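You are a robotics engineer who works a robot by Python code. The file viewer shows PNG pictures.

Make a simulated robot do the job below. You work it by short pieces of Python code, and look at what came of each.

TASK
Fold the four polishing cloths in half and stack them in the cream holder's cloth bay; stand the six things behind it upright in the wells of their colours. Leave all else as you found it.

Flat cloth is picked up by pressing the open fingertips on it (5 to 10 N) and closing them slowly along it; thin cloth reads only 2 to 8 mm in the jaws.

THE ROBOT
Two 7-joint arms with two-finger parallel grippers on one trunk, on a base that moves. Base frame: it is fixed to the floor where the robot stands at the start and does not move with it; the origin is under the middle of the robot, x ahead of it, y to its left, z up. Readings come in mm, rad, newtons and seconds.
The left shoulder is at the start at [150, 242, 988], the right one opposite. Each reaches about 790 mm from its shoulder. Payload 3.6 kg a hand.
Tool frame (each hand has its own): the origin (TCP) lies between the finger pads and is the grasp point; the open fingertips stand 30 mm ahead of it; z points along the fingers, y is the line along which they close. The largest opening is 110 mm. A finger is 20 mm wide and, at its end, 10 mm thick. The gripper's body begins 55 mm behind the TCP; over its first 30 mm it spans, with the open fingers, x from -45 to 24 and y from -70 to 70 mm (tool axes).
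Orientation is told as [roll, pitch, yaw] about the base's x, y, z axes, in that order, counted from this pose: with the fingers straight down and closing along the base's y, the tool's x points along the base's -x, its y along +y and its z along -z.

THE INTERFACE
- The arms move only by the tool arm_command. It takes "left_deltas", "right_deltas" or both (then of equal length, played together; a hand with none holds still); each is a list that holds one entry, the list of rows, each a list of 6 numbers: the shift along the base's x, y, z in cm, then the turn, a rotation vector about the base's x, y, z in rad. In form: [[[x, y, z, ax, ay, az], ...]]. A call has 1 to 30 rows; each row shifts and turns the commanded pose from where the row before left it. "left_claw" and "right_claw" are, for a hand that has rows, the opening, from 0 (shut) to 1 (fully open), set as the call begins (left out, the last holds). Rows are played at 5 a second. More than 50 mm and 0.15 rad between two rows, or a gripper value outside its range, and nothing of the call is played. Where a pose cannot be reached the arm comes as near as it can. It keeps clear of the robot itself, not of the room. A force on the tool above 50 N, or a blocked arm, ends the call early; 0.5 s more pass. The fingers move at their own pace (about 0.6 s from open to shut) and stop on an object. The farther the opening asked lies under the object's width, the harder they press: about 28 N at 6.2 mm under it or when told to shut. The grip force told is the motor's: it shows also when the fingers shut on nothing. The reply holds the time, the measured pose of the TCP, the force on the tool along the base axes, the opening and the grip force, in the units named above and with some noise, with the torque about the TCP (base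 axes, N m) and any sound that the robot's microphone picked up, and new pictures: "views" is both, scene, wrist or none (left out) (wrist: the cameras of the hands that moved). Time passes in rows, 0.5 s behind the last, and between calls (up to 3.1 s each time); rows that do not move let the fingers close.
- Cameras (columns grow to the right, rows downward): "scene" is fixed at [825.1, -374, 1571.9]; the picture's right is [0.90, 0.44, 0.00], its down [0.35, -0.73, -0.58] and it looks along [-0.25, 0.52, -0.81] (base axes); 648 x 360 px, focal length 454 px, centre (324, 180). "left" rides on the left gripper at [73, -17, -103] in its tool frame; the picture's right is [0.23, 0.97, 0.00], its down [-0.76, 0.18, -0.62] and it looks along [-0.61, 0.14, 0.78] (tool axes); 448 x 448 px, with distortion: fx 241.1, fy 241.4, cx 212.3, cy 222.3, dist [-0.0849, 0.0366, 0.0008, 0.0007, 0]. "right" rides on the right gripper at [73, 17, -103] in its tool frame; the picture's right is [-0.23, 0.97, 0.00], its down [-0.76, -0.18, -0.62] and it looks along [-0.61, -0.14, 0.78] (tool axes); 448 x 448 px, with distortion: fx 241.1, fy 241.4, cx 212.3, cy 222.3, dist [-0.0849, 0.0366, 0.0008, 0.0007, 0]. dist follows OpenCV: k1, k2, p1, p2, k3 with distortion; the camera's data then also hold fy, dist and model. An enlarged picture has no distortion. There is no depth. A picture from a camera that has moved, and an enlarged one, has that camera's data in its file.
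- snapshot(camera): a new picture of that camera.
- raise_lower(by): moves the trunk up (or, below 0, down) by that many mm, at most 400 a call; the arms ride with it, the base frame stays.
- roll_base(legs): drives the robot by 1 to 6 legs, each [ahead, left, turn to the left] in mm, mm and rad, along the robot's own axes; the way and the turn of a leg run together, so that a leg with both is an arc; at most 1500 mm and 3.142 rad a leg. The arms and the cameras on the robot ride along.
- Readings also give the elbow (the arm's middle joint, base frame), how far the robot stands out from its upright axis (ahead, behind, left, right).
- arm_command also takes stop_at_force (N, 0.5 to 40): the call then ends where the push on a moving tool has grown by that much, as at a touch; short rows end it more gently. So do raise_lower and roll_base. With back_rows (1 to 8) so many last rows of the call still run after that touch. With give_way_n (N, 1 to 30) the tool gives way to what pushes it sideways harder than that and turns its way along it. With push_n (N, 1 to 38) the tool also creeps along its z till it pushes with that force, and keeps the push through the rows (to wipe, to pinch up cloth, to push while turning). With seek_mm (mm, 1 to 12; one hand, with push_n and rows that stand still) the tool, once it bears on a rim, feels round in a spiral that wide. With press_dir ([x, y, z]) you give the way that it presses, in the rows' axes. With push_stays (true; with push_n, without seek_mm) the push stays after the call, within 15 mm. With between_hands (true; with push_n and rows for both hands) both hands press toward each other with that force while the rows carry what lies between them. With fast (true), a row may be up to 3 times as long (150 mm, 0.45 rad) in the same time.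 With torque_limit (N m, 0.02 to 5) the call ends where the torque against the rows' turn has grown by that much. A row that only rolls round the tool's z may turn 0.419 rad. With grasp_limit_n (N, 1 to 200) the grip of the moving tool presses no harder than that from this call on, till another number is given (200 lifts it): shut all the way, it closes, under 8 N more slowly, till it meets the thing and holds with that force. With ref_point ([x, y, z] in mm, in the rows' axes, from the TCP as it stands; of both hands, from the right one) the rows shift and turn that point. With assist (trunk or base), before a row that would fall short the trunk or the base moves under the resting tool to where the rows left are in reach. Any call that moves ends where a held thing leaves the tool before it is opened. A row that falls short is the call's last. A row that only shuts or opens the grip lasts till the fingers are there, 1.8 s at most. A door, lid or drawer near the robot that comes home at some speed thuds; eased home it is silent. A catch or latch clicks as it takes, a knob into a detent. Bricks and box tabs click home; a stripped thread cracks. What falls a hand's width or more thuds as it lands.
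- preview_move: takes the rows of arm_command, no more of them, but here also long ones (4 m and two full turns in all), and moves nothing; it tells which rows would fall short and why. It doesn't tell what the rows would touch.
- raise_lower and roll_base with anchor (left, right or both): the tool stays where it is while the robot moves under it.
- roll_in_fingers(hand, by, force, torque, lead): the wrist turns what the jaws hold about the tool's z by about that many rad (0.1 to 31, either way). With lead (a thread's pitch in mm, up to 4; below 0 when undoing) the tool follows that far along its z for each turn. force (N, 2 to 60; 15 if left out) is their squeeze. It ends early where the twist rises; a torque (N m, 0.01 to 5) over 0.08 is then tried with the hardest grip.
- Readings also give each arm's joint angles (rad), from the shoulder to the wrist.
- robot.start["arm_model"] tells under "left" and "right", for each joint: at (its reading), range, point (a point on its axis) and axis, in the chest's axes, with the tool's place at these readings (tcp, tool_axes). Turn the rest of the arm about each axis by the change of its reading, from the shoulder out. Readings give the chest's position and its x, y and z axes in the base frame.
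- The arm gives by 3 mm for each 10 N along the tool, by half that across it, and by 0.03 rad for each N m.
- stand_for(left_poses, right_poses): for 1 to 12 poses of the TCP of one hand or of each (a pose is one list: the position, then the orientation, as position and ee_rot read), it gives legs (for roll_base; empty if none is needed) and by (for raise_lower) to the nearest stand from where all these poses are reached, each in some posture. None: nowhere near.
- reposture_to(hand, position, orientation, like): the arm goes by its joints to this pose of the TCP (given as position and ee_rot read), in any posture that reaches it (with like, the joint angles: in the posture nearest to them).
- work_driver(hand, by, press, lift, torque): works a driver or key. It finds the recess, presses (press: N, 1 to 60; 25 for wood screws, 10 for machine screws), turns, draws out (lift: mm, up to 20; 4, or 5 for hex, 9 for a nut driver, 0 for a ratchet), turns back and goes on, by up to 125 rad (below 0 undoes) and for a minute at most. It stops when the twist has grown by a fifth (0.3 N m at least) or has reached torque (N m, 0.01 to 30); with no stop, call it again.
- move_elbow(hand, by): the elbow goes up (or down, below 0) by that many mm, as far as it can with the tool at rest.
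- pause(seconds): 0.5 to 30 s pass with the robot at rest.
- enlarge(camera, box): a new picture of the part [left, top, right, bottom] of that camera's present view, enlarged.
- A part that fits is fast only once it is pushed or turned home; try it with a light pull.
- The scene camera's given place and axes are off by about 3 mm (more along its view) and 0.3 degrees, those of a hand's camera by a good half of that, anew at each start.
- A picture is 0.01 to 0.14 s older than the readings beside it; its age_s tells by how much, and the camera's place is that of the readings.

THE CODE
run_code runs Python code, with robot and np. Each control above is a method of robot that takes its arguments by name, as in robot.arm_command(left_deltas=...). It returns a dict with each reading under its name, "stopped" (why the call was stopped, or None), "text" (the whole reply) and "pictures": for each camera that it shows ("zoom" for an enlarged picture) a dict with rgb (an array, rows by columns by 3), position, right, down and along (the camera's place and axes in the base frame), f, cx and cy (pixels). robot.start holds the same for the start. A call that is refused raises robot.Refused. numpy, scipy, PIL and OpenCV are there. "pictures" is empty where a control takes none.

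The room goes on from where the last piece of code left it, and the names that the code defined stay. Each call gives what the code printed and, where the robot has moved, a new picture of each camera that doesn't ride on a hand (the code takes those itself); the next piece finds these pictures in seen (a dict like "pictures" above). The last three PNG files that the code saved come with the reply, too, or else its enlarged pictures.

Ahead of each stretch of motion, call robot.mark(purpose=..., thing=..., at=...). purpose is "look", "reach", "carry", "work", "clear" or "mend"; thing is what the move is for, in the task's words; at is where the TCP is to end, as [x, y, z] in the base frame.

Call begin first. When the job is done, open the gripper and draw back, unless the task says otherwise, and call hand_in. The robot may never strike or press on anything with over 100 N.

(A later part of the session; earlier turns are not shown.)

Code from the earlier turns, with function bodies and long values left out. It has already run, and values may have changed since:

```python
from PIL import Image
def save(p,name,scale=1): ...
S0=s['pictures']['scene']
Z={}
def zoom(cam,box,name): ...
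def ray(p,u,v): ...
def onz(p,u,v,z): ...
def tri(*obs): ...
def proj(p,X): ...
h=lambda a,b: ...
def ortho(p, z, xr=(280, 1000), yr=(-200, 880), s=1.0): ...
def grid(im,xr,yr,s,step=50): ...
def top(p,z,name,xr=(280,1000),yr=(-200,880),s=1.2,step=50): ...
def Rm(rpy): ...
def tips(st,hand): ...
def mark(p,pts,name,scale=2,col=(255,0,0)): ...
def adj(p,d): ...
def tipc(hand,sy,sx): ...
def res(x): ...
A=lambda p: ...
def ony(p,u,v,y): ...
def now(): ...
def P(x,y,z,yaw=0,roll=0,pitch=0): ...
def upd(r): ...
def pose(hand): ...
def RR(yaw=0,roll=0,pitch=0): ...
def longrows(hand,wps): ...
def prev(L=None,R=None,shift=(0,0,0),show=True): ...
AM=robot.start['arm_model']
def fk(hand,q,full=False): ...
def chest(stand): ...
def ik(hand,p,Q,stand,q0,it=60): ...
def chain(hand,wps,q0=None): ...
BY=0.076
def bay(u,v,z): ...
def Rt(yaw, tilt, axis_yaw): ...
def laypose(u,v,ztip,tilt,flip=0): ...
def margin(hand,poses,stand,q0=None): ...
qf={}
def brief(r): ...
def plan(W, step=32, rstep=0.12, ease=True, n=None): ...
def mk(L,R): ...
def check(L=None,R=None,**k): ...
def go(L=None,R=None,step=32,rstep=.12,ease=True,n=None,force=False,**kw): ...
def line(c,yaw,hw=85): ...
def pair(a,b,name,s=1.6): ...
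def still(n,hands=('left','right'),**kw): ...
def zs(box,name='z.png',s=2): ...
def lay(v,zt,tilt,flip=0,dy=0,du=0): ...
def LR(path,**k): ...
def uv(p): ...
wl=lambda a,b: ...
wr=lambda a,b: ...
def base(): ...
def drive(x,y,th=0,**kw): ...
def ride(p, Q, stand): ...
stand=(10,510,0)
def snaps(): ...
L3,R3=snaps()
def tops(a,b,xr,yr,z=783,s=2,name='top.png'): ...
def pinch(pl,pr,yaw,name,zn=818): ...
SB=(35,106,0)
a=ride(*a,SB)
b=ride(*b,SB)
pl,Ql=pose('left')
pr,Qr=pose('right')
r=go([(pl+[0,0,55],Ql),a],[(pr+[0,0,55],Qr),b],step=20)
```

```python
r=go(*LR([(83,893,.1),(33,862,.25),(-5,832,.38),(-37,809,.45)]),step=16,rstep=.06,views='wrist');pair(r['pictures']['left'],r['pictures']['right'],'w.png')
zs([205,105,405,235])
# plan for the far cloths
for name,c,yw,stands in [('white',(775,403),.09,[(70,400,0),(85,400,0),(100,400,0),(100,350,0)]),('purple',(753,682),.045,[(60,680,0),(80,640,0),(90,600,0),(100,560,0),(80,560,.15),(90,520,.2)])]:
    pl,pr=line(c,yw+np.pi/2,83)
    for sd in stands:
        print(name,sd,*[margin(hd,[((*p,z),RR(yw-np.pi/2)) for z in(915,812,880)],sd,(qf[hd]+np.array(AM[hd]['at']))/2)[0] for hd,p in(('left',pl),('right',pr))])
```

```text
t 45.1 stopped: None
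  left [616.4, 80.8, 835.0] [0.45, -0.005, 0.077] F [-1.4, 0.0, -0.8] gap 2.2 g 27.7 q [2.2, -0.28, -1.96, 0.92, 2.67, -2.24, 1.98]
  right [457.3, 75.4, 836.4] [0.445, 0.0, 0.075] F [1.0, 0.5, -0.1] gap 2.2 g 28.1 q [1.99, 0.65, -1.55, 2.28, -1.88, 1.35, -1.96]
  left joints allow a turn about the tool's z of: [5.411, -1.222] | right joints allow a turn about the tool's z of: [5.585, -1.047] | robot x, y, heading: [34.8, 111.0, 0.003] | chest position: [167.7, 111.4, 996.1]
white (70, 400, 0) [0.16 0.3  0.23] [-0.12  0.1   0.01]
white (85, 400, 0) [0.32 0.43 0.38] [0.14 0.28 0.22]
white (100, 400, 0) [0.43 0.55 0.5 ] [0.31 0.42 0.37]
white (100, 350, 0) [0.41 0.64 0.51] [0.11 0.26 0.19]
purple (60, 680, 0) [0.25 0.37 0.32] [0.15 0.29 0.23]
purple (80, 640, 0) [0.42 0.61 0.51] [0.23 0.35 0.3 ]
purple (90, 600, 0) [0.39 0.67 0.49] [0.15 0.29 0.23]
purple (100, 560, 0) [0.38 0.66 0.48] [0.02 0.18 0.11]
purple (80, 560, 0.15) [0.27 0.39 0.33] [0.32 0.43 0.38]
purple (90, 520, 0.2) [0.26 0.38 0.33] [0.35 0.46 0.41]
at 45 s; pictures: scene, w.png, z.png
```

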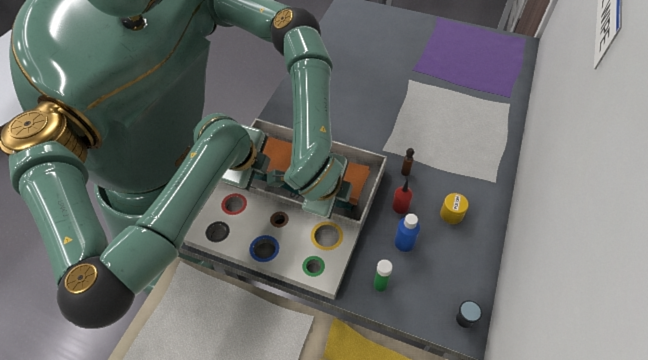

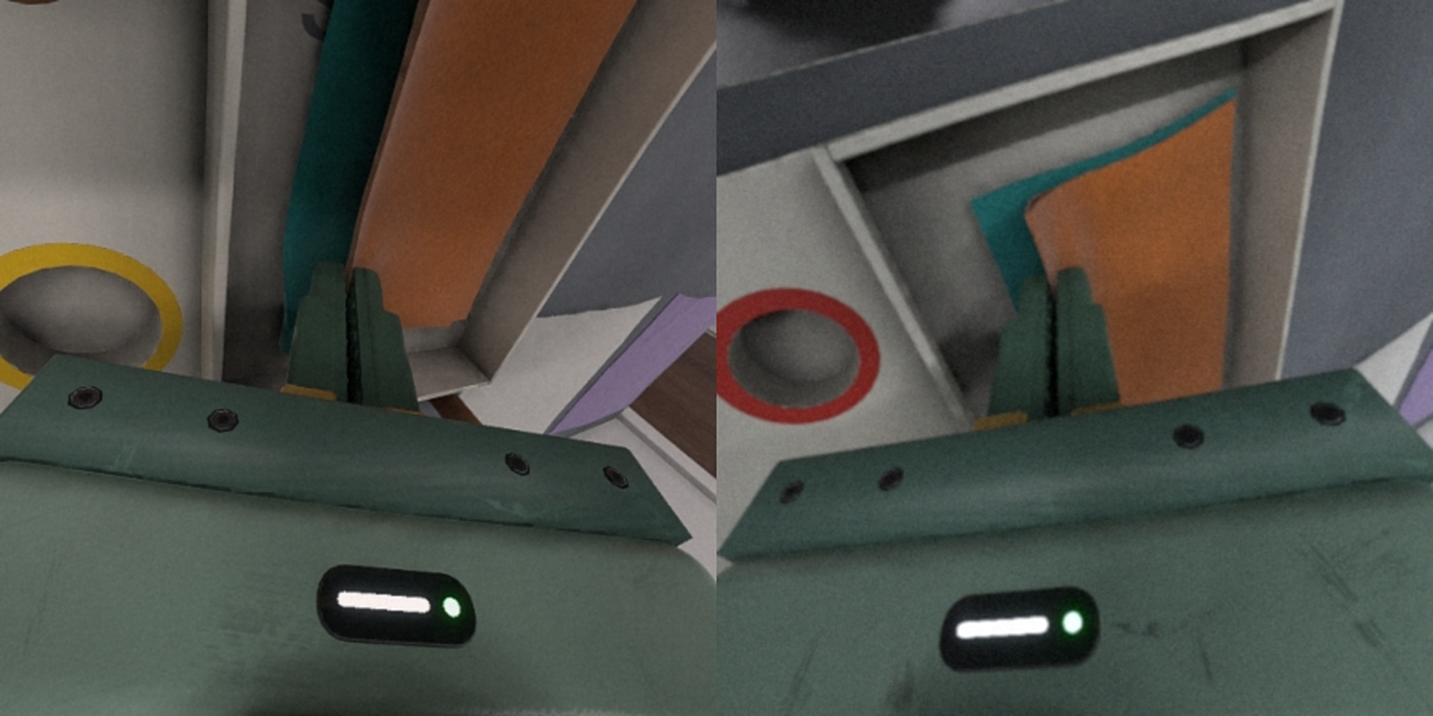

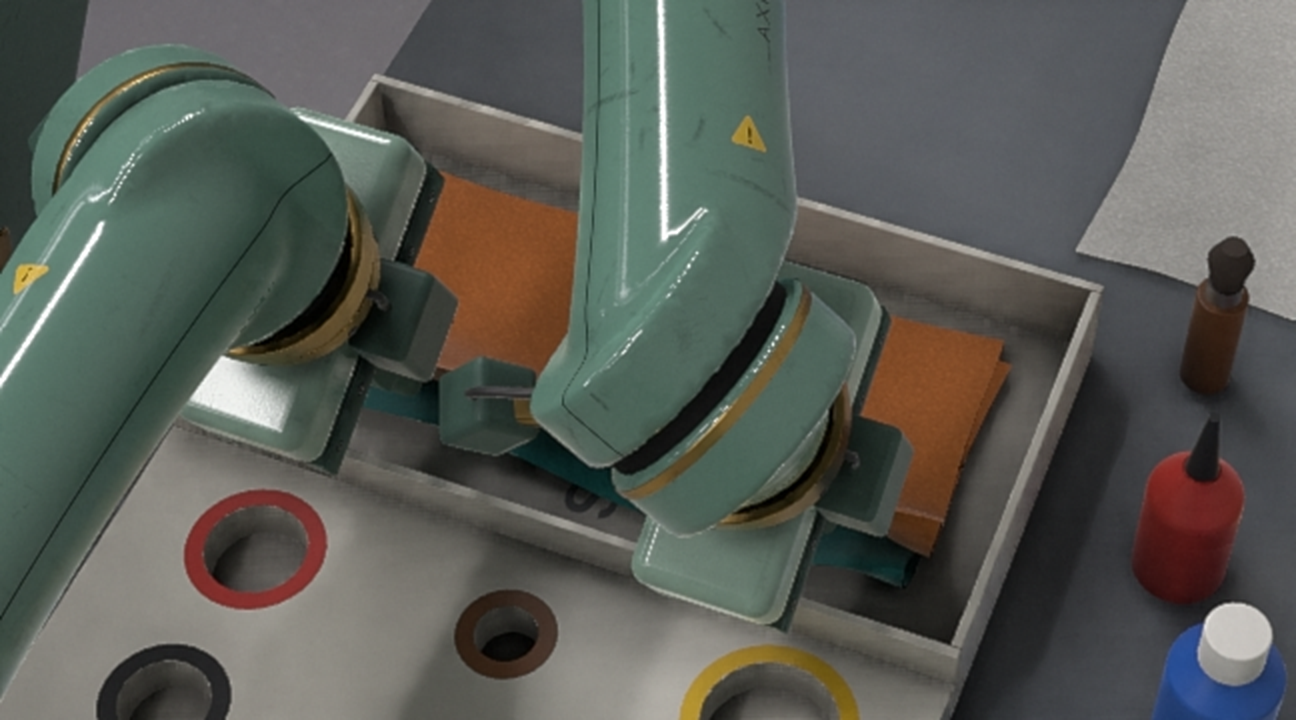

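```python
Sa=A(S0)
for px in [(272,10),(270,40),(266,65),(270,95)]: print(px,ony(Sa,*px,505+80)-[11.5,505,0])
for px in [(208,60),(204,100),(197,145)]: print(px,ony(Sa,*px,111+90)-[37,111,0])
def tow(p,Q): return (np.array(p,float),Q)
def leave(stand,pl2,pr2,yaw2,flip,z=915):
    pl,Ql=pose('left');pr,Qr=pose('right');out=[]
    y0=BY-flip*np.pi
    for p,Q,p2 in((pl,Ql,pl2),(pr,Qr,pr2)):
        e=ride((*p2,z),RR(yaw2),stand);w0=p-50*Q[:,2];out.append([(w0,Q),None,None,e])
    # the pair turns about its middle, so that the hands keep their distance
    c0=(out[0][0][0]+out[1][0][0])/2;c1=(out[0][3][0]+out[1][3][0])/2
    d0=out[0][0][0]-c0;d1=out[0][3][0]-c1;a0=np.arctan2(d0[1],d0[0]);a1=np.arctan2(d1[1],d1[0])
    y1=yaw2+base()[2]-stand[2]
    for j,(f,ex,dz,tl) in enumerate([(.3,22,28,.25),(.68,22,18,.08)]):
        c=c0+(c1-c0)*f+[0,0,dz];an=a0+(a1-a0)*f;d=(83+ex)*np.array([np.cos(an),np.sin(an),0]);Q=Rt(y0+(y1-y0)*f,tl,BY)
        out[0][1+j]=(c+d,Q);out[1][1+j]=(c-d,Q)
    return out
YW=.09;pl2,pr2=line((775,403),YW+np.pi/2,84);stand=(92,395,0)
L,R=leave(stand,pl2,pr2,YW-np.pi/2,0);print([a.round() for a,b in L],[a.round() for a,b in R]);check(L,R,step=26)
```

```text
(272, 10) [187.14  80.   816.97]
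(270, 40) [168.41  80.   709.9 ]
(266, 65) [141.6  80.  604.9]
(270, 95) [141.32  80.   473.79]
(208, 60) [241.72  90.   954.49]
(204, 100) [197.06  90.   821.74]
(197, 145) [121.49  90.   620.65]
[array([618.,  59., 880.]), array([684., 128., 919.]), array([706., 196., 922.]), array([712., 205., 915.])] [array([459.,  54., 882.]), array([502.,  24., 919.]), array([618.,   5., 922.]), array([728.,  38., 915.])]
17 rows: every row is in reach
at 45 s; pictures: scene
```

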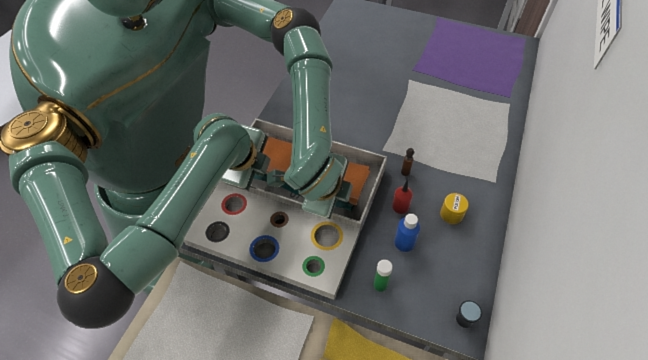

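```python
zoom('scene',[380,140,480,260],'o1');zoom('scene',[365,250,490,335],'o2')
zoom('scene',[385,142,430,218],'o3')
save(Z['o1'],'o1.png',2.4);save(Z['o2'],'o2.png',2);save(Z['o3'],'o3.png',2.4)
```

```text
o1 (360, 648, 3) {'position': array([ 825.1, -374. , 1571.9]), 'right': array([0.9 , 0.44, 0.  ]), 'down': array([ 0.35, -0.73, -0.58]), 'along': array([-0.25,  0.52, -0.81]), 'f': 1360.4, 'cx': 6.0, 'cy': 120.0, 'age_s': 0.036}
o2 (360, 648, 3) {'position': array([ 825.1, -374. , 1571.9]), 'right': array([0.9 , 0.44, 0.  ]), 'down': array([ 0.35, -0.73, -0.58]), 'along': array([-0.25,  0.52, -0.81]), 'f': 1920.6, 'cx': -114.4, 'cy': -296.5, 'age_s': 0.036}
o3 (360, 648, 3) {'position': array([ 825.1, -374. , 1571.9]), 'right': array([0.9 , 0.44, 0.  ]), 'down': array([ 0.35, -0.73, -0.58]), 'along': array([-0.25,  0.52, -0.81]), 'f': 2148.0, 'cx': -71.5, 'cy': 180.0, 'age_s': 0.036}
at 45 s; pictures: o1.png, o2.png, o3.png
```

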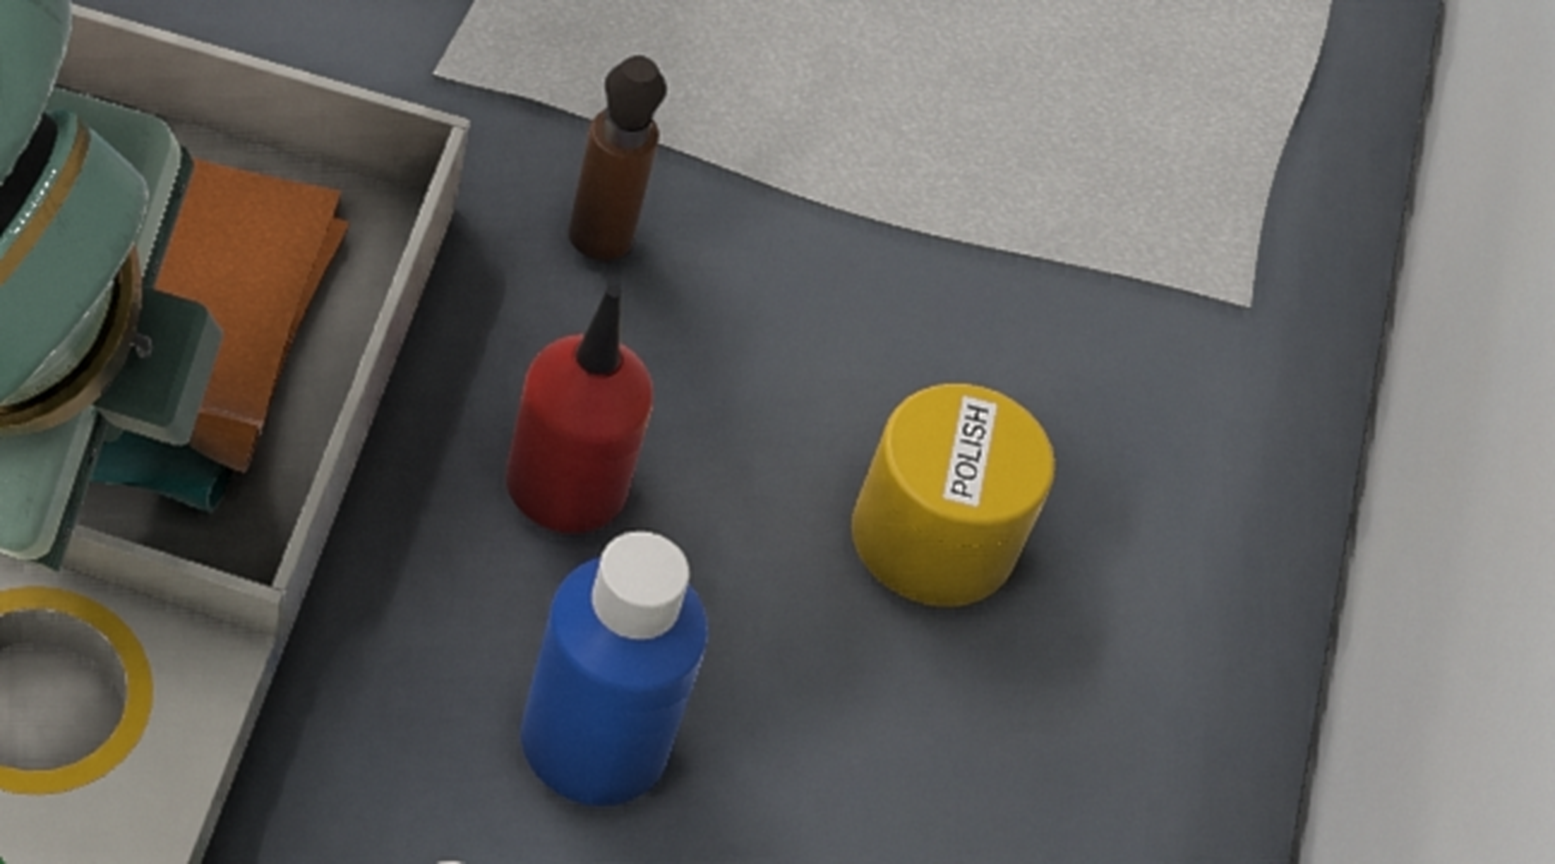

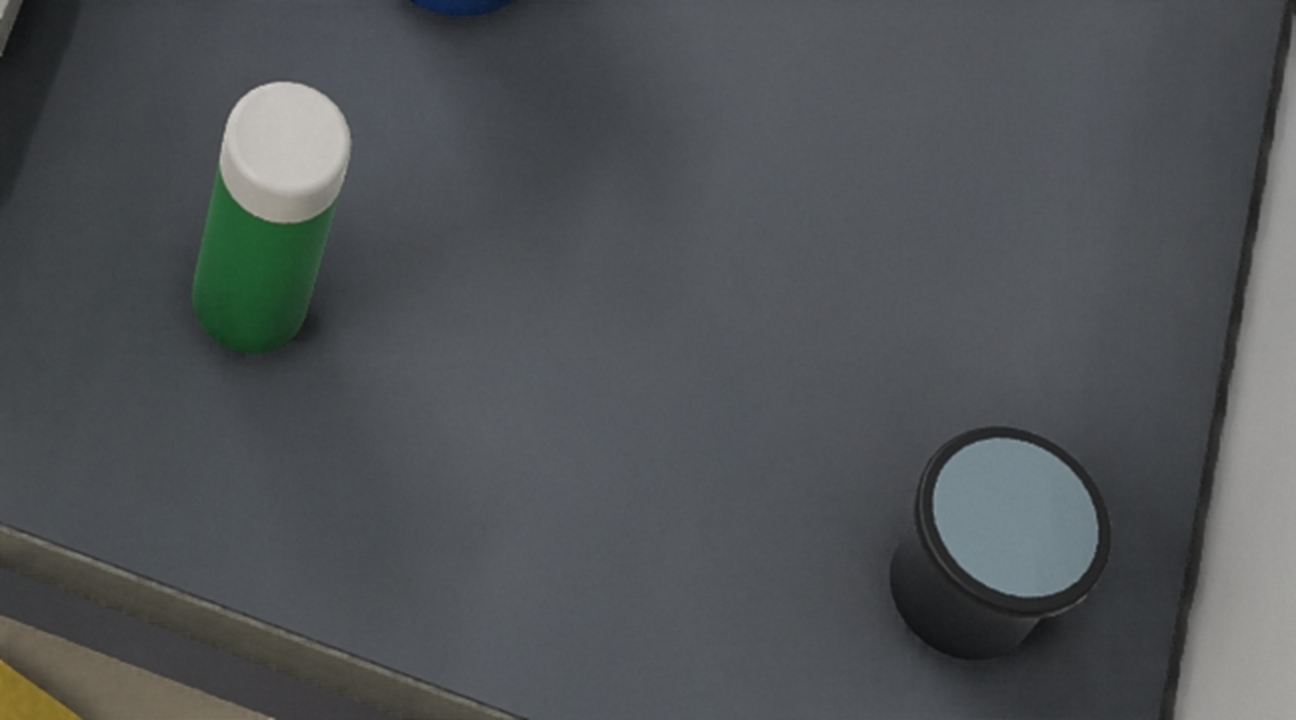

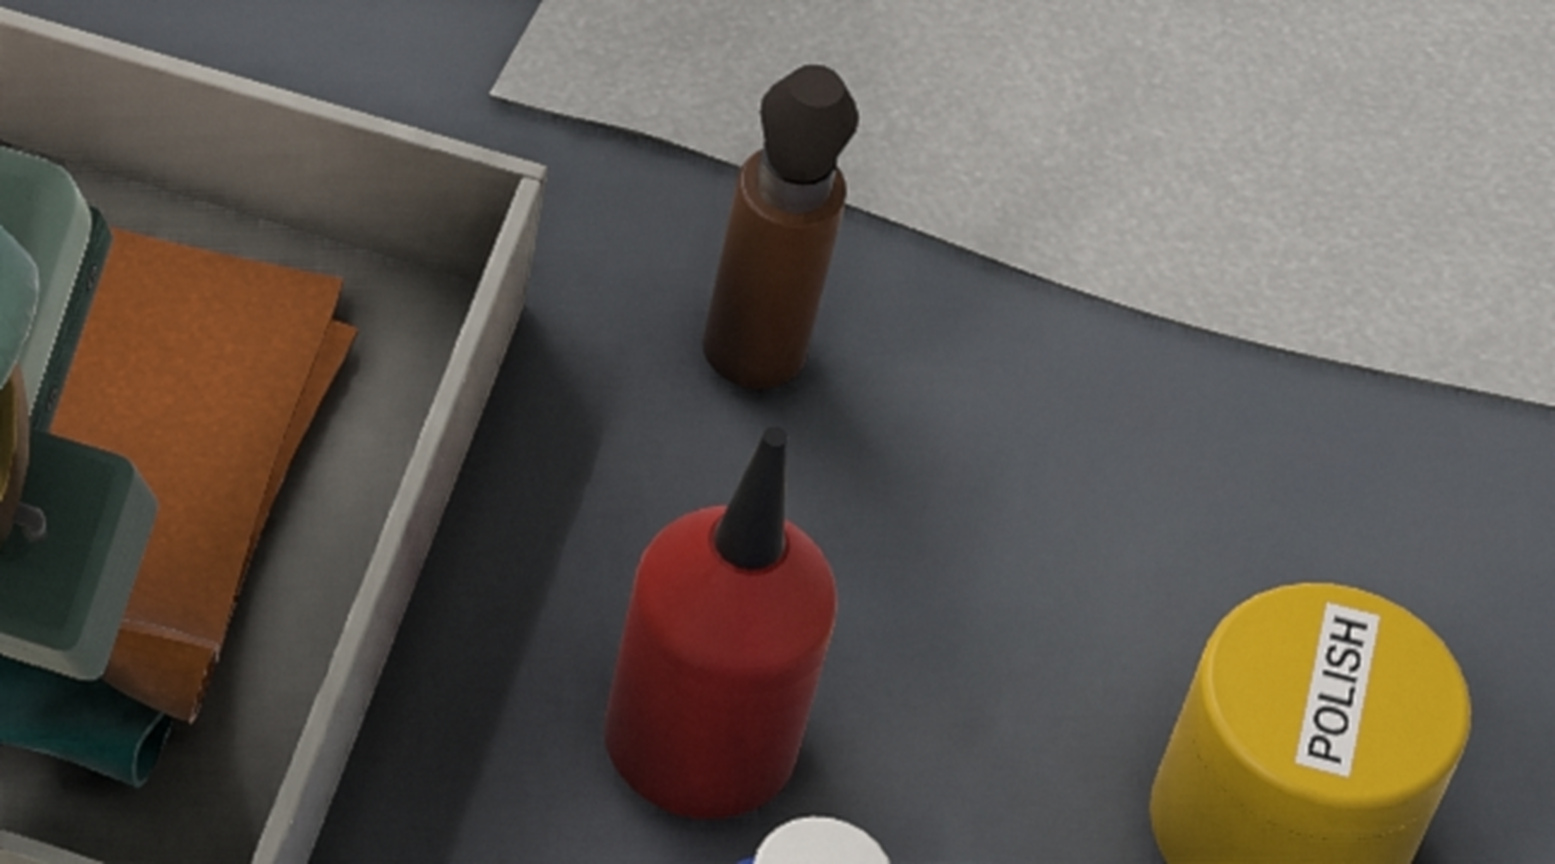

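```python
ZT=781.5
def circ(P_):
    P_=np.array(P_)[:,:2];A_=np.c_[2*P_,np.ones(len(P_))];s=np.linalg.lstsq(A_,(P_**2).sum(1),rcond=None)[0];return s[:2],np.sqrt(s[2]+s[0]**2+s[1]**2)
def hgt(p,u,v,c):
    o,d=ray(p,u,v);t=((c-o[:2])@d[:2])/(d[:2]@d[:2]);X=o+t*d;return X[2]-ZT,np.linalg.norm(X[:2]-c)
OB={}
for n,pic,s,foot,tops_ in [
 ('brown','o3',2.4,[(704,345),(715,372),(757,390),(792,380),(806,357)],[(818,86),(793,186)]),
 ('red','o3',2.4,[(606,730),(620,778),(660,808),(705,817),(765,800),(795,765)],[(775,436),(735,592)]),
 ('blue','o1',2.4,[(522,728),(535,770),(600,804),(645,790),(670,752)],[(644,569),(629,622)]),
 ('yellow','o1',2.4,[(852,525),(870,570),(945,606),(990,594),(1015,565)],[(969,452)]),
 ('green','o2',2,[(193,295),(203,330),(252,353),(290,339),(307,312)],[(287,138)]),
 ('black','o2',2,[(890,575),(905,622),(940,650),(975,659),(1015,647),(1035,625)],[(1015,518)])]:
    p=A(Z[pic]);c,rad=circ([onz(p,u/s,v/s,ZT) for u,v in foot]);OB[n]=dict(c=c,r=rad,h=[hgt(p,u/s,v/s,c) for u,v in tops_]);print(n,c,2*rad,np.array(OB[n]['h']).tolist())
p=A(Z['o2']);print('wall',onz(p,*h(1288,20),ZT),onz(p,*h(1170,700),ZT));p=A(Z['o1']);print(onz(p,1442/2.4,10/2.4,ZT))
p=A(Z['o2']);hh=OB['black']['h'][0][0];print('loupe top',circ([onz(p,*h(*a),ZT+hh) for a in[(918,500),(998,427),(1111,535),(1035,614),(955,580),(1075,462)]]))
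```

```text
brown [725.46 233.88] 19.402824782404654 [[78.68797407670581, 0.06285862707076872], [49.95841101780013, 0.13488015608242163]]
red [746.1  146.85] 34.56466900340491 [[93.21008019030523, 0.037929566735541896], [46.712219164740986, 0.21229920567218236]]
blue [781.46  72.78] 39.977040252401444 [[88.27541274410714, 0.44091293803957016], [62.033120089239105, 0.25293567772126146]]
yellow [846.07 174.64] 46.156661589250916 [[42.80137318149798, 0.3077270350480109]]
green [771.2  -30.19] 24.862372076607933 [[80.90284374324642, 0.4075167156228314]]
black [927.92 -24.83] 30.612562913716534 [[40.236923997542476, 0.11847961681993771]]
wall [959.27 133.83 781.5 ] [972.06 -29.82 781.5 ]
[935.78 433.   781.5 ]
loupe top (array([927.95, -25.16]), np.float64(18.782741585632575))
at 45 s; pictures: none, as the robot has not moved
```

```python
stand=(95,395,0)
L,R=leave(stand,pl2,pr2,YW-np.pi/2,0,z=940)
assert check(L,R,step=26)
robot.mark(purpose='clear',thing='orange polishing cloth',at=[float(v) for v in L[-1][0]])
still(2,left_claw=.2,right_claw=.2)
L,R=leave(stand,pl2,pr2,YW-np.pi/2,0,z=940)
r=go(L,R,step=26,views='wrist');L4,R4=r['pictures']['left'],r['pictures']['right']
robot.mark(purpose='reach',thing='white polishing cloth',at=[float(pl2[0]),float(pl2[1]),812])
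drive(*stand)
L5,R5=snaps();tops(L5,R5,(610,950),(230,580));zs([205,105,405,235])
```

```text
17 rows: every row is in reach
t 45.8 stopped: None
  left [616.8, 81.6, 835.1] [0.45, -0.004, 0.078] F [-0.1, 0.1, -0.6] gap 22.1 g 0.0 q [2.2, -0.28, -1.96, 0.93, 2.67, -2.24, 1.98]
  right [457.1, 75.1, 835.6] [0.445, 0.0, 0.075] F [0.0, 0.1, -0.2] gap 22.1 g 0.0 q [1.99, 0.65, -1.55, 2.28, -1.88, 1.35, -1.96]
  left joints allow a turn about the tool's z of: [5.411, -1.222] | right joints allow a turn about the tool's z of: [5.585, -1.047] | robot x, y, heading: [34.8, 111.0, 0.003] | chest position: [167.7, 111.4, 996.1]
t 49.7 stopped: None
  left [709.5, 204.8, 939.6] [0.0, 0.004, -1.478] F [-0.3, 0.0, -0.1] gap 22.1 g 0.2 q [2.04, 0.14, -1.19, 0.93, 2.41, -2.53, 0.3]
  right [724.6, 38.3, 940.9] [0.005, 0.0, -1.473] F [0.0, 0.0, -0.2] gap 22.1 g 0.0 q [2.3, 0.06, -1.83, 0.75, -1.86, 2.06, -1.69]
  left joints allow a turn about the tool's z of: [3.491, -3.142] | right joints allow a turn about the tool's z of: [4.887, -1.222] | robot x, y, heading: [34.8, 111.0, 0.003] | chest position: [167.5, 111.4, 996.5]
t 52.0 stopped: None
  left [767.9, 481.1, 939.8] [0.0, 0.002, -1.482] F [-0.1, -0.3, -0.2] gap 22.1 g 0.0 q [2.04, 0.14, -1.19, 0.92, 2.41, -2.53, 0.3]
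  right [782.8, 314.6, 940.7] [0.007, 0.0, -1.473] F [0.0, -0.2, 0.1] gap 22.1 g 0.0 q [2.3, 0.06, -1.83, 0.74, -1.86, 2.05, -1.69]
  robot x, y, heading: [92.0, 387.8, 0.005] | chest position: [225.3, 389.1, 996.4]
at 52 s; pictures: scene, top.png, z.png
```

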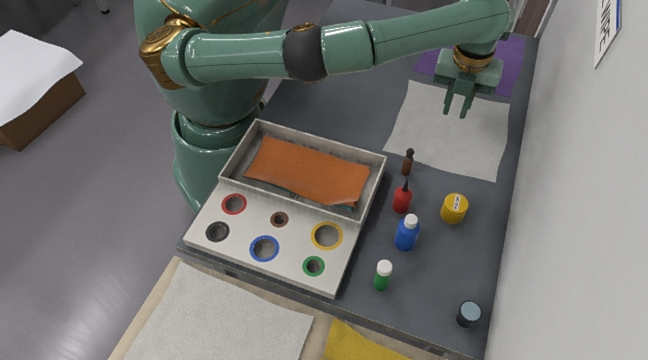

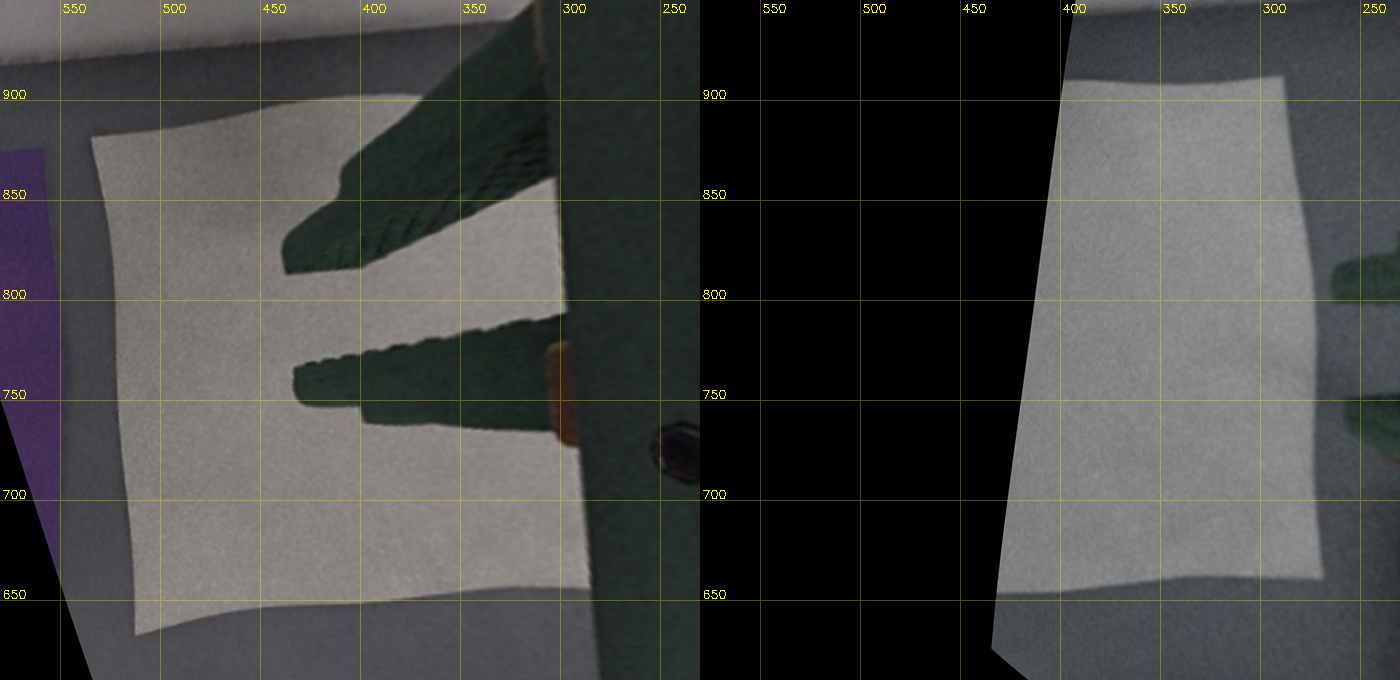

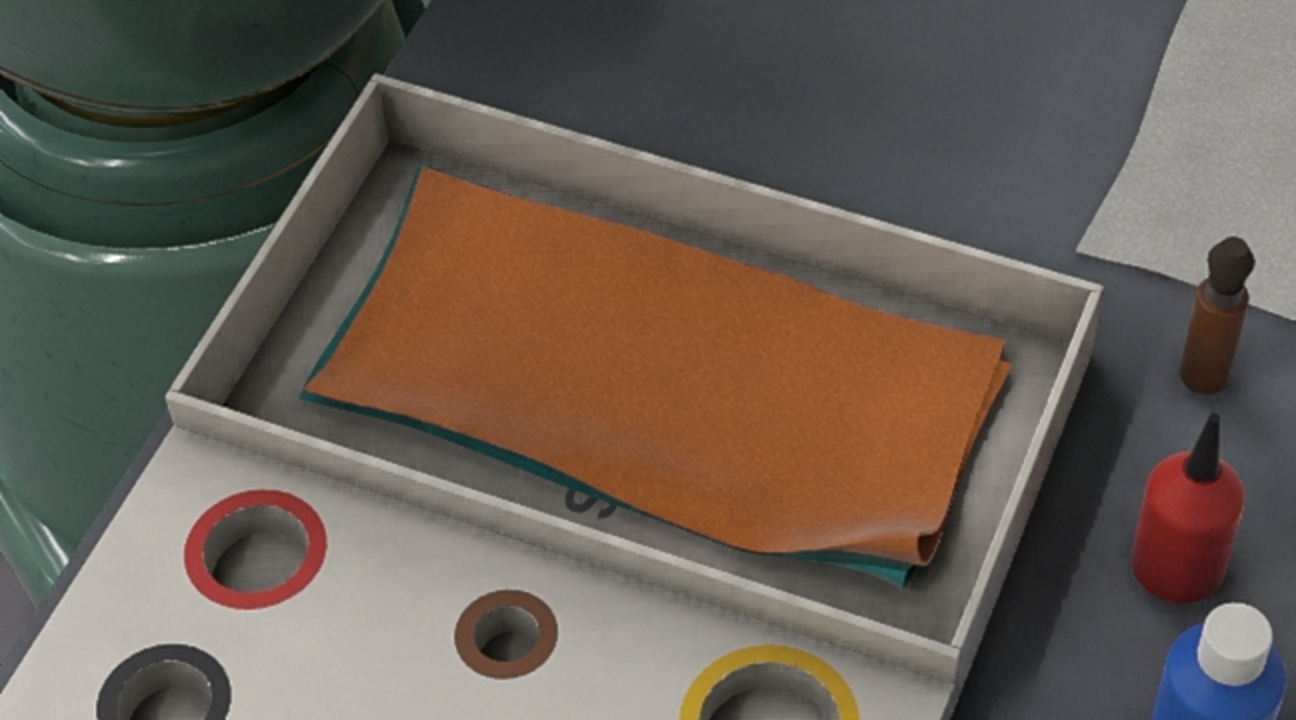

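```python
r=pinch((763.5,486.5),(785,307),.105-np.pi/2,'white polishing cloth',zn=820)
zs([370,60,530,190])
```

```text
t 53.5 stopped: None
  left [763.6, 486.1, 819.5] [-0.002, 0.002, -1.468] F [-0.6, -0.2, -0.1] gap 48.1 g 0.0 q [1.77, 0.22, -1.15, 1.11, 2.08, -2.31, 0.2]
  right [784.8, 307.1, 819.7] [0.003, -0.003, -1.465] F [0.2, 0.3, 0.3] gap 48.3 g 0.0 q [2.09, 0.14, -1.8, 0.92, -1.9, 1.8, -1.48]
  left joints allow a turn about the tool's z of: [3.491, -3.491] | right joints allow a turn about the tool's z of: [4.712, -1.396] | robot x, y, heading: [92.0, 387.8, 0.005] | chest position: [225.4, 388.9, 996.4]
t 54.7 stopped: None
  left [763.3, 486.2, 811.3] [0.0, 0.0, -1.468] F [2.0, 0.6, 9.0] gap 47.8 g 0.1 q [1.75, 0.21, -1.14, 1.11, 2.05, -2.29, 0.18]
  right [784.5, 307.0, 811.8] [0.005, -0.002, -1.466] F [2.3, 1.1, 6.9] gap 47.8 g 0.0 q [2.07, 0.14, -1.8, 0.92, -1.9, 1.78, -1.47]
  left joints allow a turn about the tool's z of: [3.316, -3.491] | right joints allow a turn about the tool's z of: [4.712, -1.571] | robot x, y, heading: [92.1, 387.8, 0.005] | chest position: [224.4, 389.4, 997.1]
t 60.9 stopped: None
  left [761.4, 485.5, 811.0] [0.002, -0.003, -1.468] F [-2.7, -1.8, 6.7] gap 0.0 g 1.8 q [1.74, 0.22, -1.14, 1.13, 2.05, -2.29, 0.18]
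  right [783.6, 307.2, 811.7] [0.005, -0.002, -1.468] F [0.1, 0.0, 6.5] gap 2.4 g 27.9 q [2.07, 0.14, -1.8, 0.92, -1.9, 1.78, -1.47]
  left joints allow a turn about the tool's z of: [3.316, -3.491] | right joints allow a turn about the tool's z of: [4.712, -1.571] | robot x, y, heading: [92.0, 387.8, 0.005] | chest position: [224.1, 389.0, 996.8]
at 61 s; pictures: scene, w.png, z.png
```

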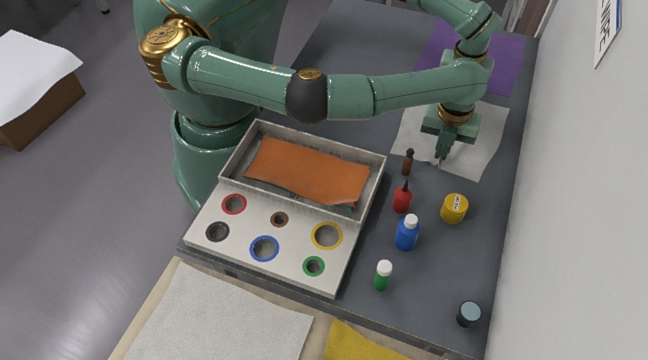

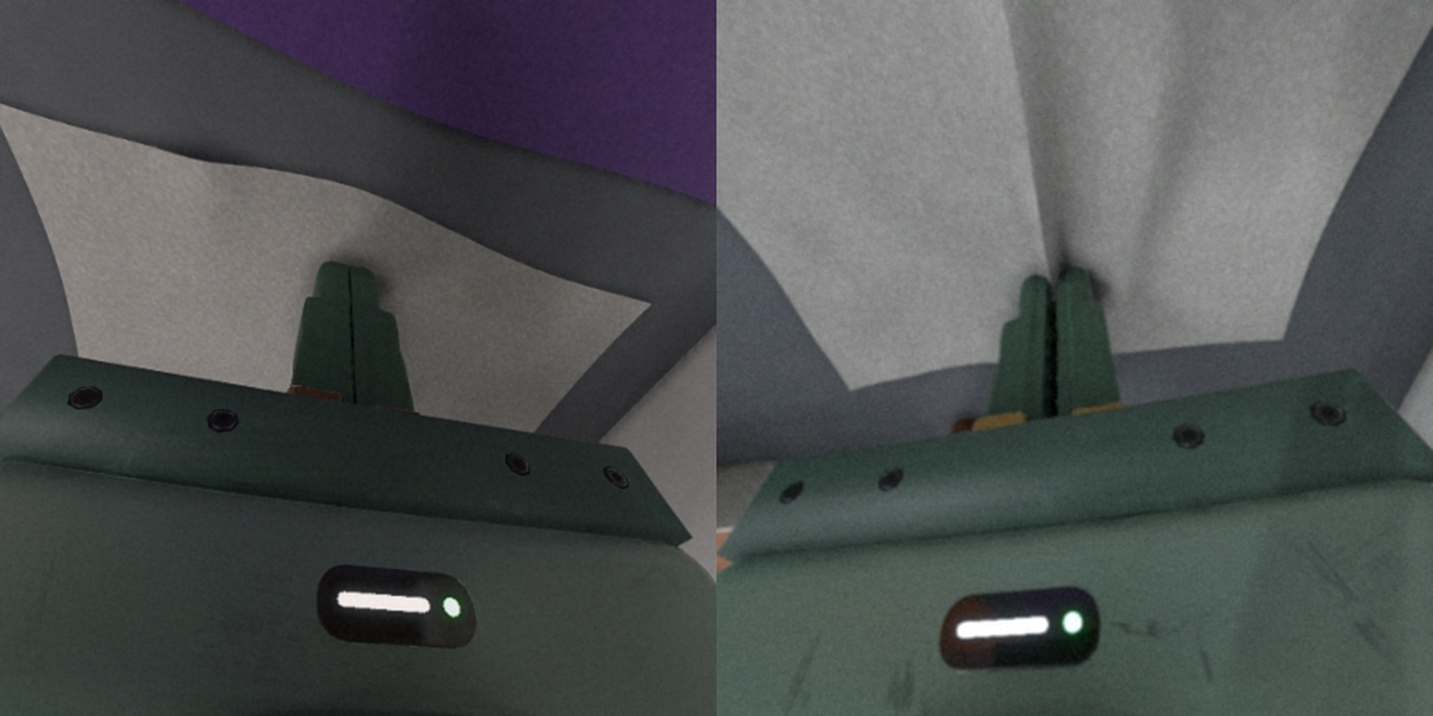

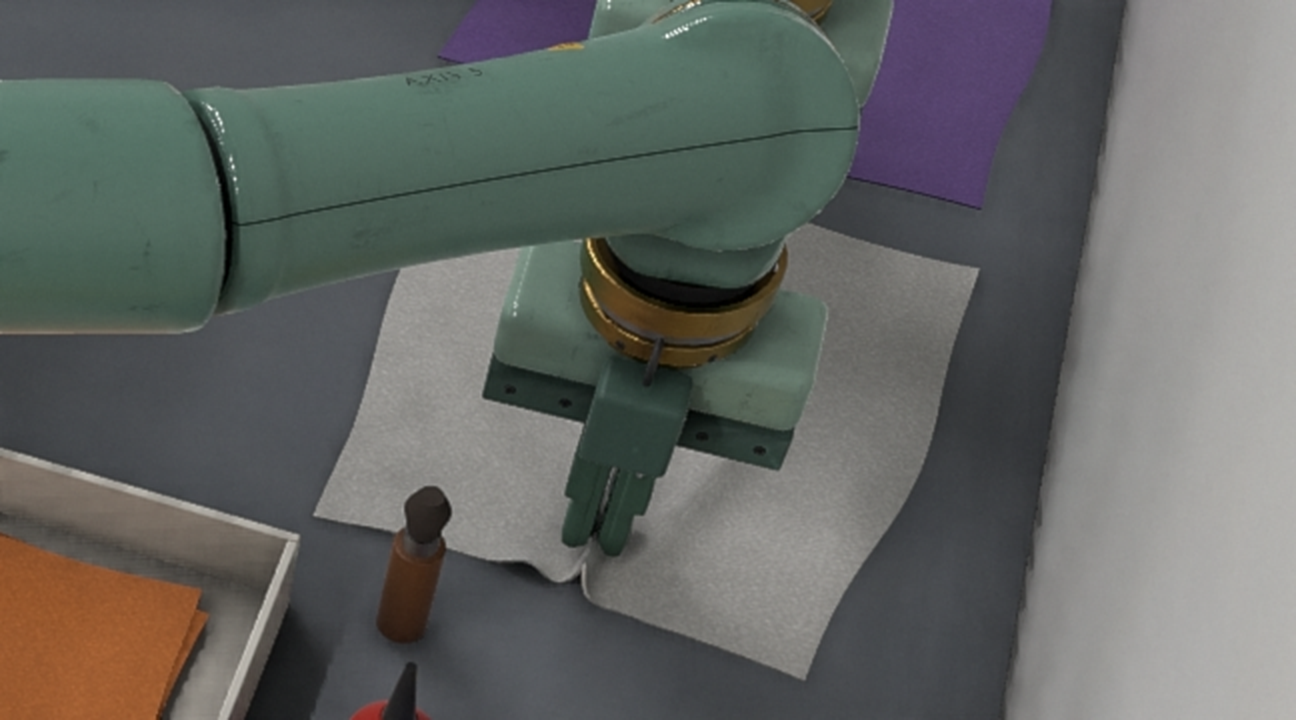

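```python
print(r['text'])
L6,R6=r['pictures']['left'],r['pictures']['right']
tops(L6,R6,(610,950),(230,580))
p=robot.enlarge(camera='left',box=[80,60,360,260])['pictures']['zoom'];save(p,'z.png',2.2)
```

```text
time: 60.9
left_position: [761.4, 485.5, 811.0]
left_ee_rot: [0.002, -0.003, -1.468]
left_force: [-2.7, -1.8, 6.7]
left_mean force: [-2.5, -1.89, 6.61]
left_moment: [-0.06, 0.03, -0.01]
left_finger_gap: 0.0
left_gripper_force: 1.8
left_joint angles: [1.744, 0.22, -1.145, 1.127, 2.054, -2.288, 0.185]
left_elbow: [548.9, 673.0, 940.1]
right_position: [783.6, 307.2, 811.7]
right_ee_rot: [0.005, -0.002, -1.468]
right_force: [0.1, 0.0, 6.5]
right_mean force: [-0.01, 0.13, 6.89]
right_moment: [0.0, 0.03, 0.07]
right_finger_gap: 2.4
right_gripper_force: 27.9
right_joint angles: [2.07, 0.143, -1.803, 0.925, -1.899, 1.778, -1.47]
right_elbow: [554.9, 130.8, 1022.0]
left joints allow a turn about the tool's z of: [3.316, -3.491]
right joints allow a turn about the tool's z of: [4.712, -1.571]
trunk travel left (down, up): [-110.0, 653.0]
robot x, y, heading: [92.0, 387.8, 0.005]
stands out: [750.0, 310.0, 360.0, 330.0]
chest position: [224.1, 389.0, 996.8]
chest axes: [[0.9313, 0.0013, -0.3642], [-0.0013, 1.0, 0.0001], [0.3642, 0.0004, 0.9313]]
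at 61 s; pictures: top.png, z.png
```

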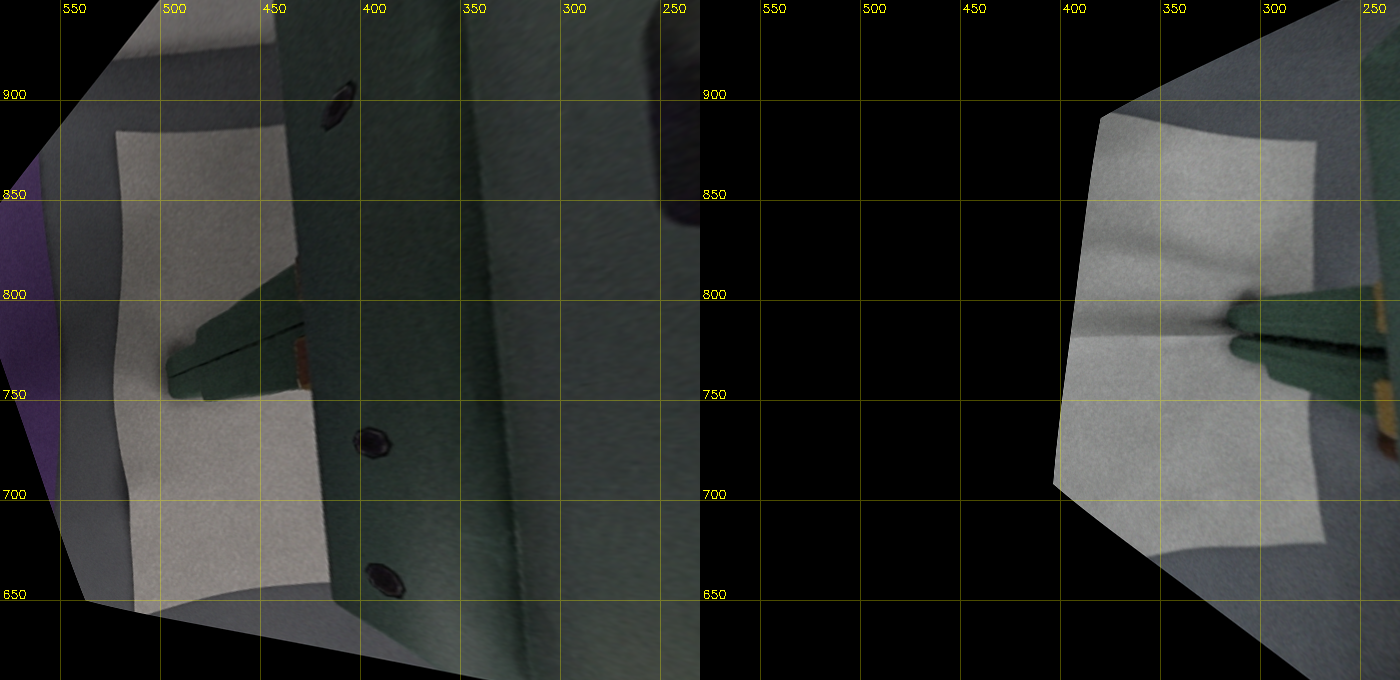

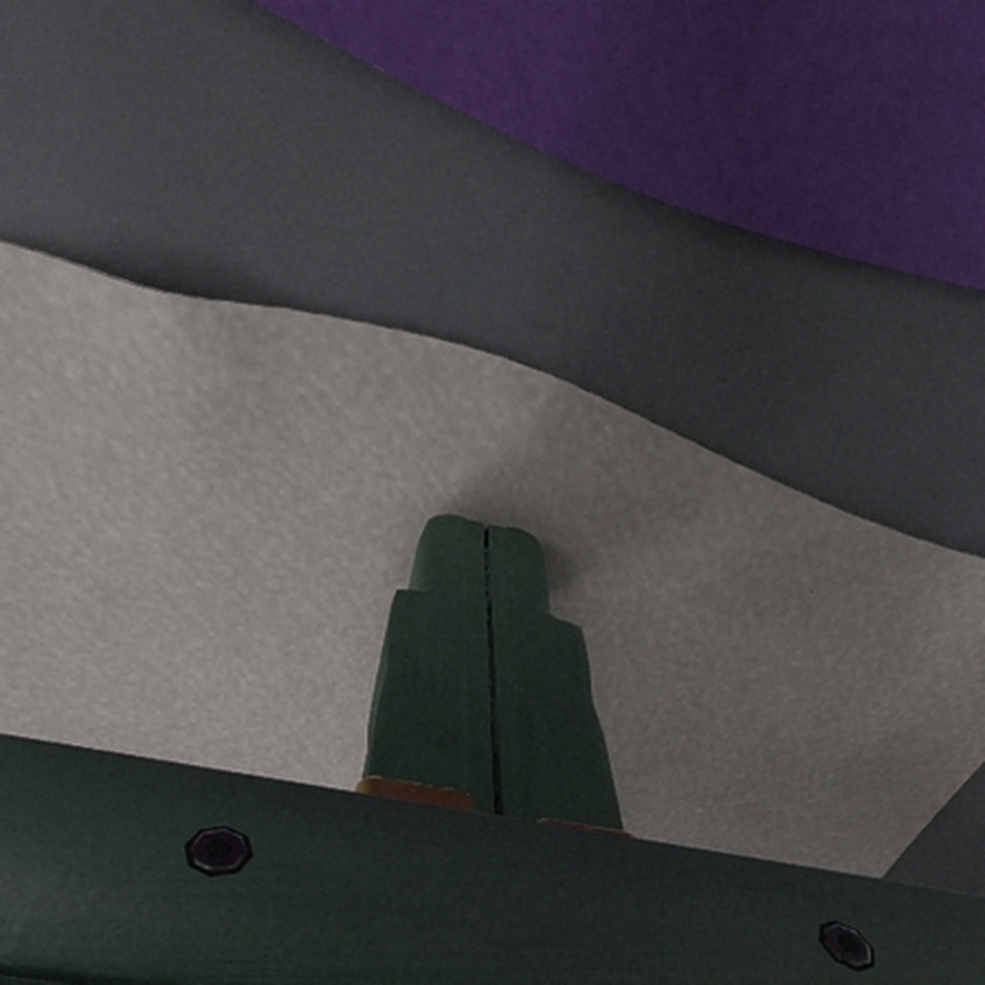

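```python
robot.mark(purpose='mend',thing='white polishing cloth',at=[764,481,811])
Qw=RR(.105-np.pi/2)
go([((762,484,822),Qw)],None,n=2,ease=False)
go([((765,481,822),Qw),((765,481,817),Qw)],None,n=3,ease=False,left_claw=.47)
r=still(5,hands=('left',),push_n=8,views='wrist');print(r['left_moment'],r['left_force'])
tops(r['pictures']['left'],robot.snapshot(camera='right')['pictures']['right'],(610,950),(230,580))
```

```text
t 62.4 stopped: None
  left [763.7, 484.1, 817.3] [0.003, 0.002, -1.466] F [-0.2, 0.2, -0.7] gap 0.0 g 0.0 q [1.76, 0.21, -1.15, 1.11, 2.07, -2.3, 0.19]
  right [783.8, 307.2, 811.7] [0.002, -0.004, -1.468] F [-1.3, -0.1, 7.5] gap 2.4 g 27.9 q [2.07, 0.14, -1.8, 0.92, -1.9, 1.78, -1.47]
  left joints allow a turn about the tool's z of: [3.491, -3.491] | robot x, y, heading: [92.0, 387.8, 0.005] | chest position: [224.7, 389.2, 996.7]
t 63.2 stopped: None
  left [765.3, 481.8, 817.3] [-0.002, -0.002, -1.466] F [-0.3, 0.0, -0.6] gap 52.1 g 0.0 q [1.76, 0.2, -1.15, 1.09, 2.07, -2.3, 0.18]
  right [783.8, 307.2, 811.7] [0.002, -0.004, -1.468] F [-1.5, -0.5, 7.9] gap 2.4 g 28.3 q [2.07, 0.14, -1.8, 0.92, -1.9, 1.78, -1.47]
  left joints allow a turn about the tool's z of: [3.316, -3.491] | robot x, y, heading: [92.0, 387.8, 0.005] | chest position: [224.7, 389.2, 996.7]
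t 64.4 stopped: None
  left [765.1, 481.4, 811.0] [-0.007, -0.005, -1.466] F [1.0, 1.1, 9.5] gap 52.1 g 0.1 q [1.75, 0.2, -1.14, 1.08, 2.05, -2.28, 0.17]
  right [783.7, 307.2, 811.7] [0.003, -0.004, -1.468] F [-0.2, -0.4, 7.5] gap 2.4 g 28.3 q [2.07, 0.14, -1.8, 0.92, -1.9, 1.78, -1.47]
  left joints allow a turn about the tool's z of: [3.316, -3.491] | robot x, y, heading: [92.0, 387.8, 0.005] | chest position: [224.0, 389.2, 996.9]
[-0.09, 0.27, -0.02] [1.0, 1.1, 9.5]
code5:16: RuntimeWarning: overflow encountered in cast
  uv=proj(p,P).reshape(X.shape+(2,)).astype('float32')-0.5
at 64 s; pictures: scene, top.png
```

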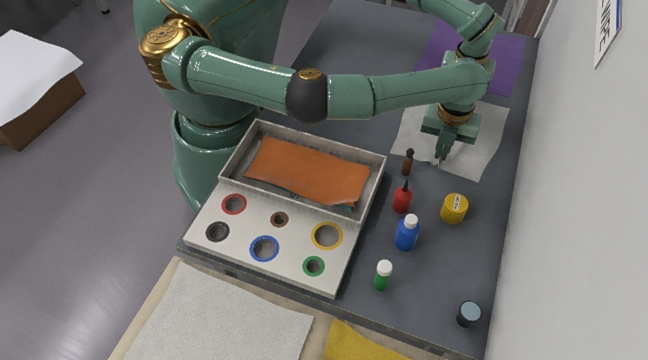

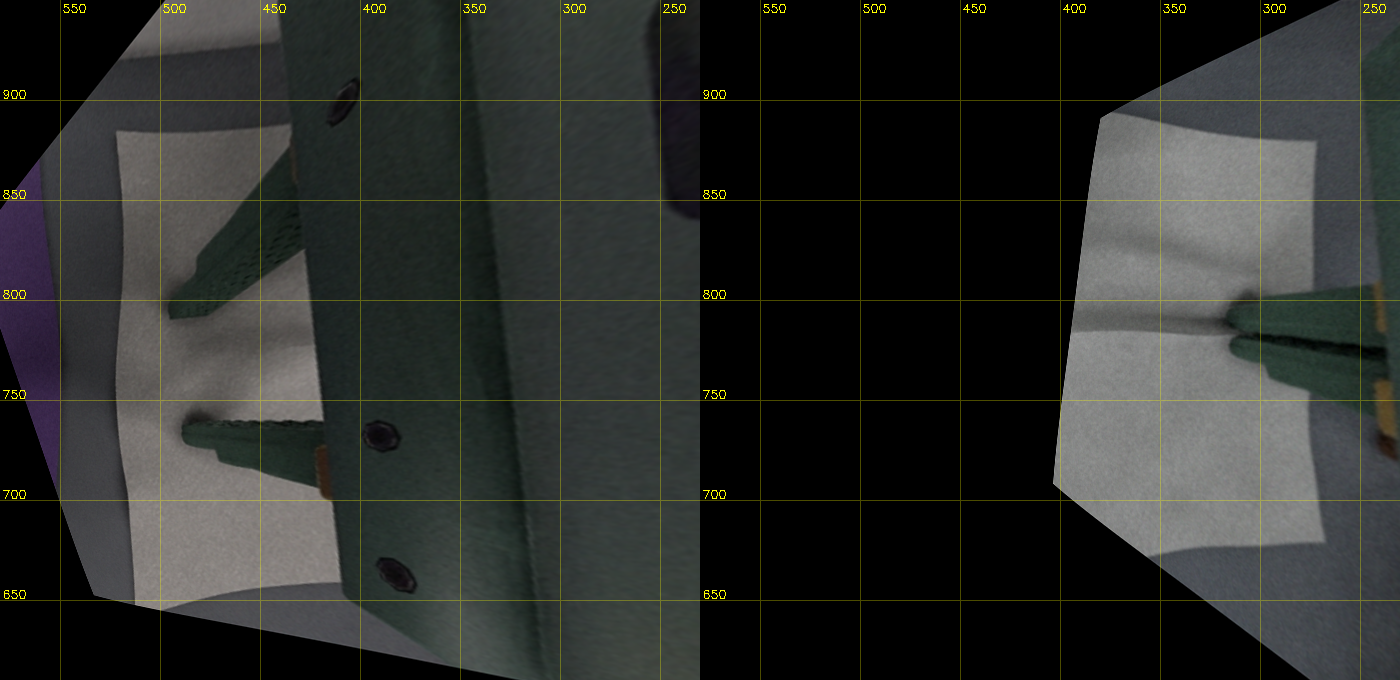

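```python
r=upd(robot.arm_command(left_deltas=[[[0,0,0,0.002,0.009,0]]*2+[[0]*6]*2],push_n=8));brief(r);print(r['left_moment'])
```

```text
t 65.4 stopped: None
  left [765.6, 481.2, 811.0] [-0.016, 0.002, -1.468] F [-2.2, 0.9, 8.1] gap 51.8 g 0.1 q [1.76, 0.18, -1.15, 1.06, 2.06, -2.29, 0.16]
  right [783.6, 307.2, 811.7] [0.005, -0.003, -1.468] F [0.4, -0.3, 6.8] gap 2.4 g 27.5 q [2.07, 0.14, -1.8, 0.92, -1.9, 1.78, -1.47]
  left joints allow a turn about the tool's z of: [3.316, -3.491] | robot x, y, heading: [92.0, 387.8, 0.005] | chest position: [224.0, 389.2, 996.8]
[-0.02, -0.18, 0.02]
at 65 s; pictures: scene
```

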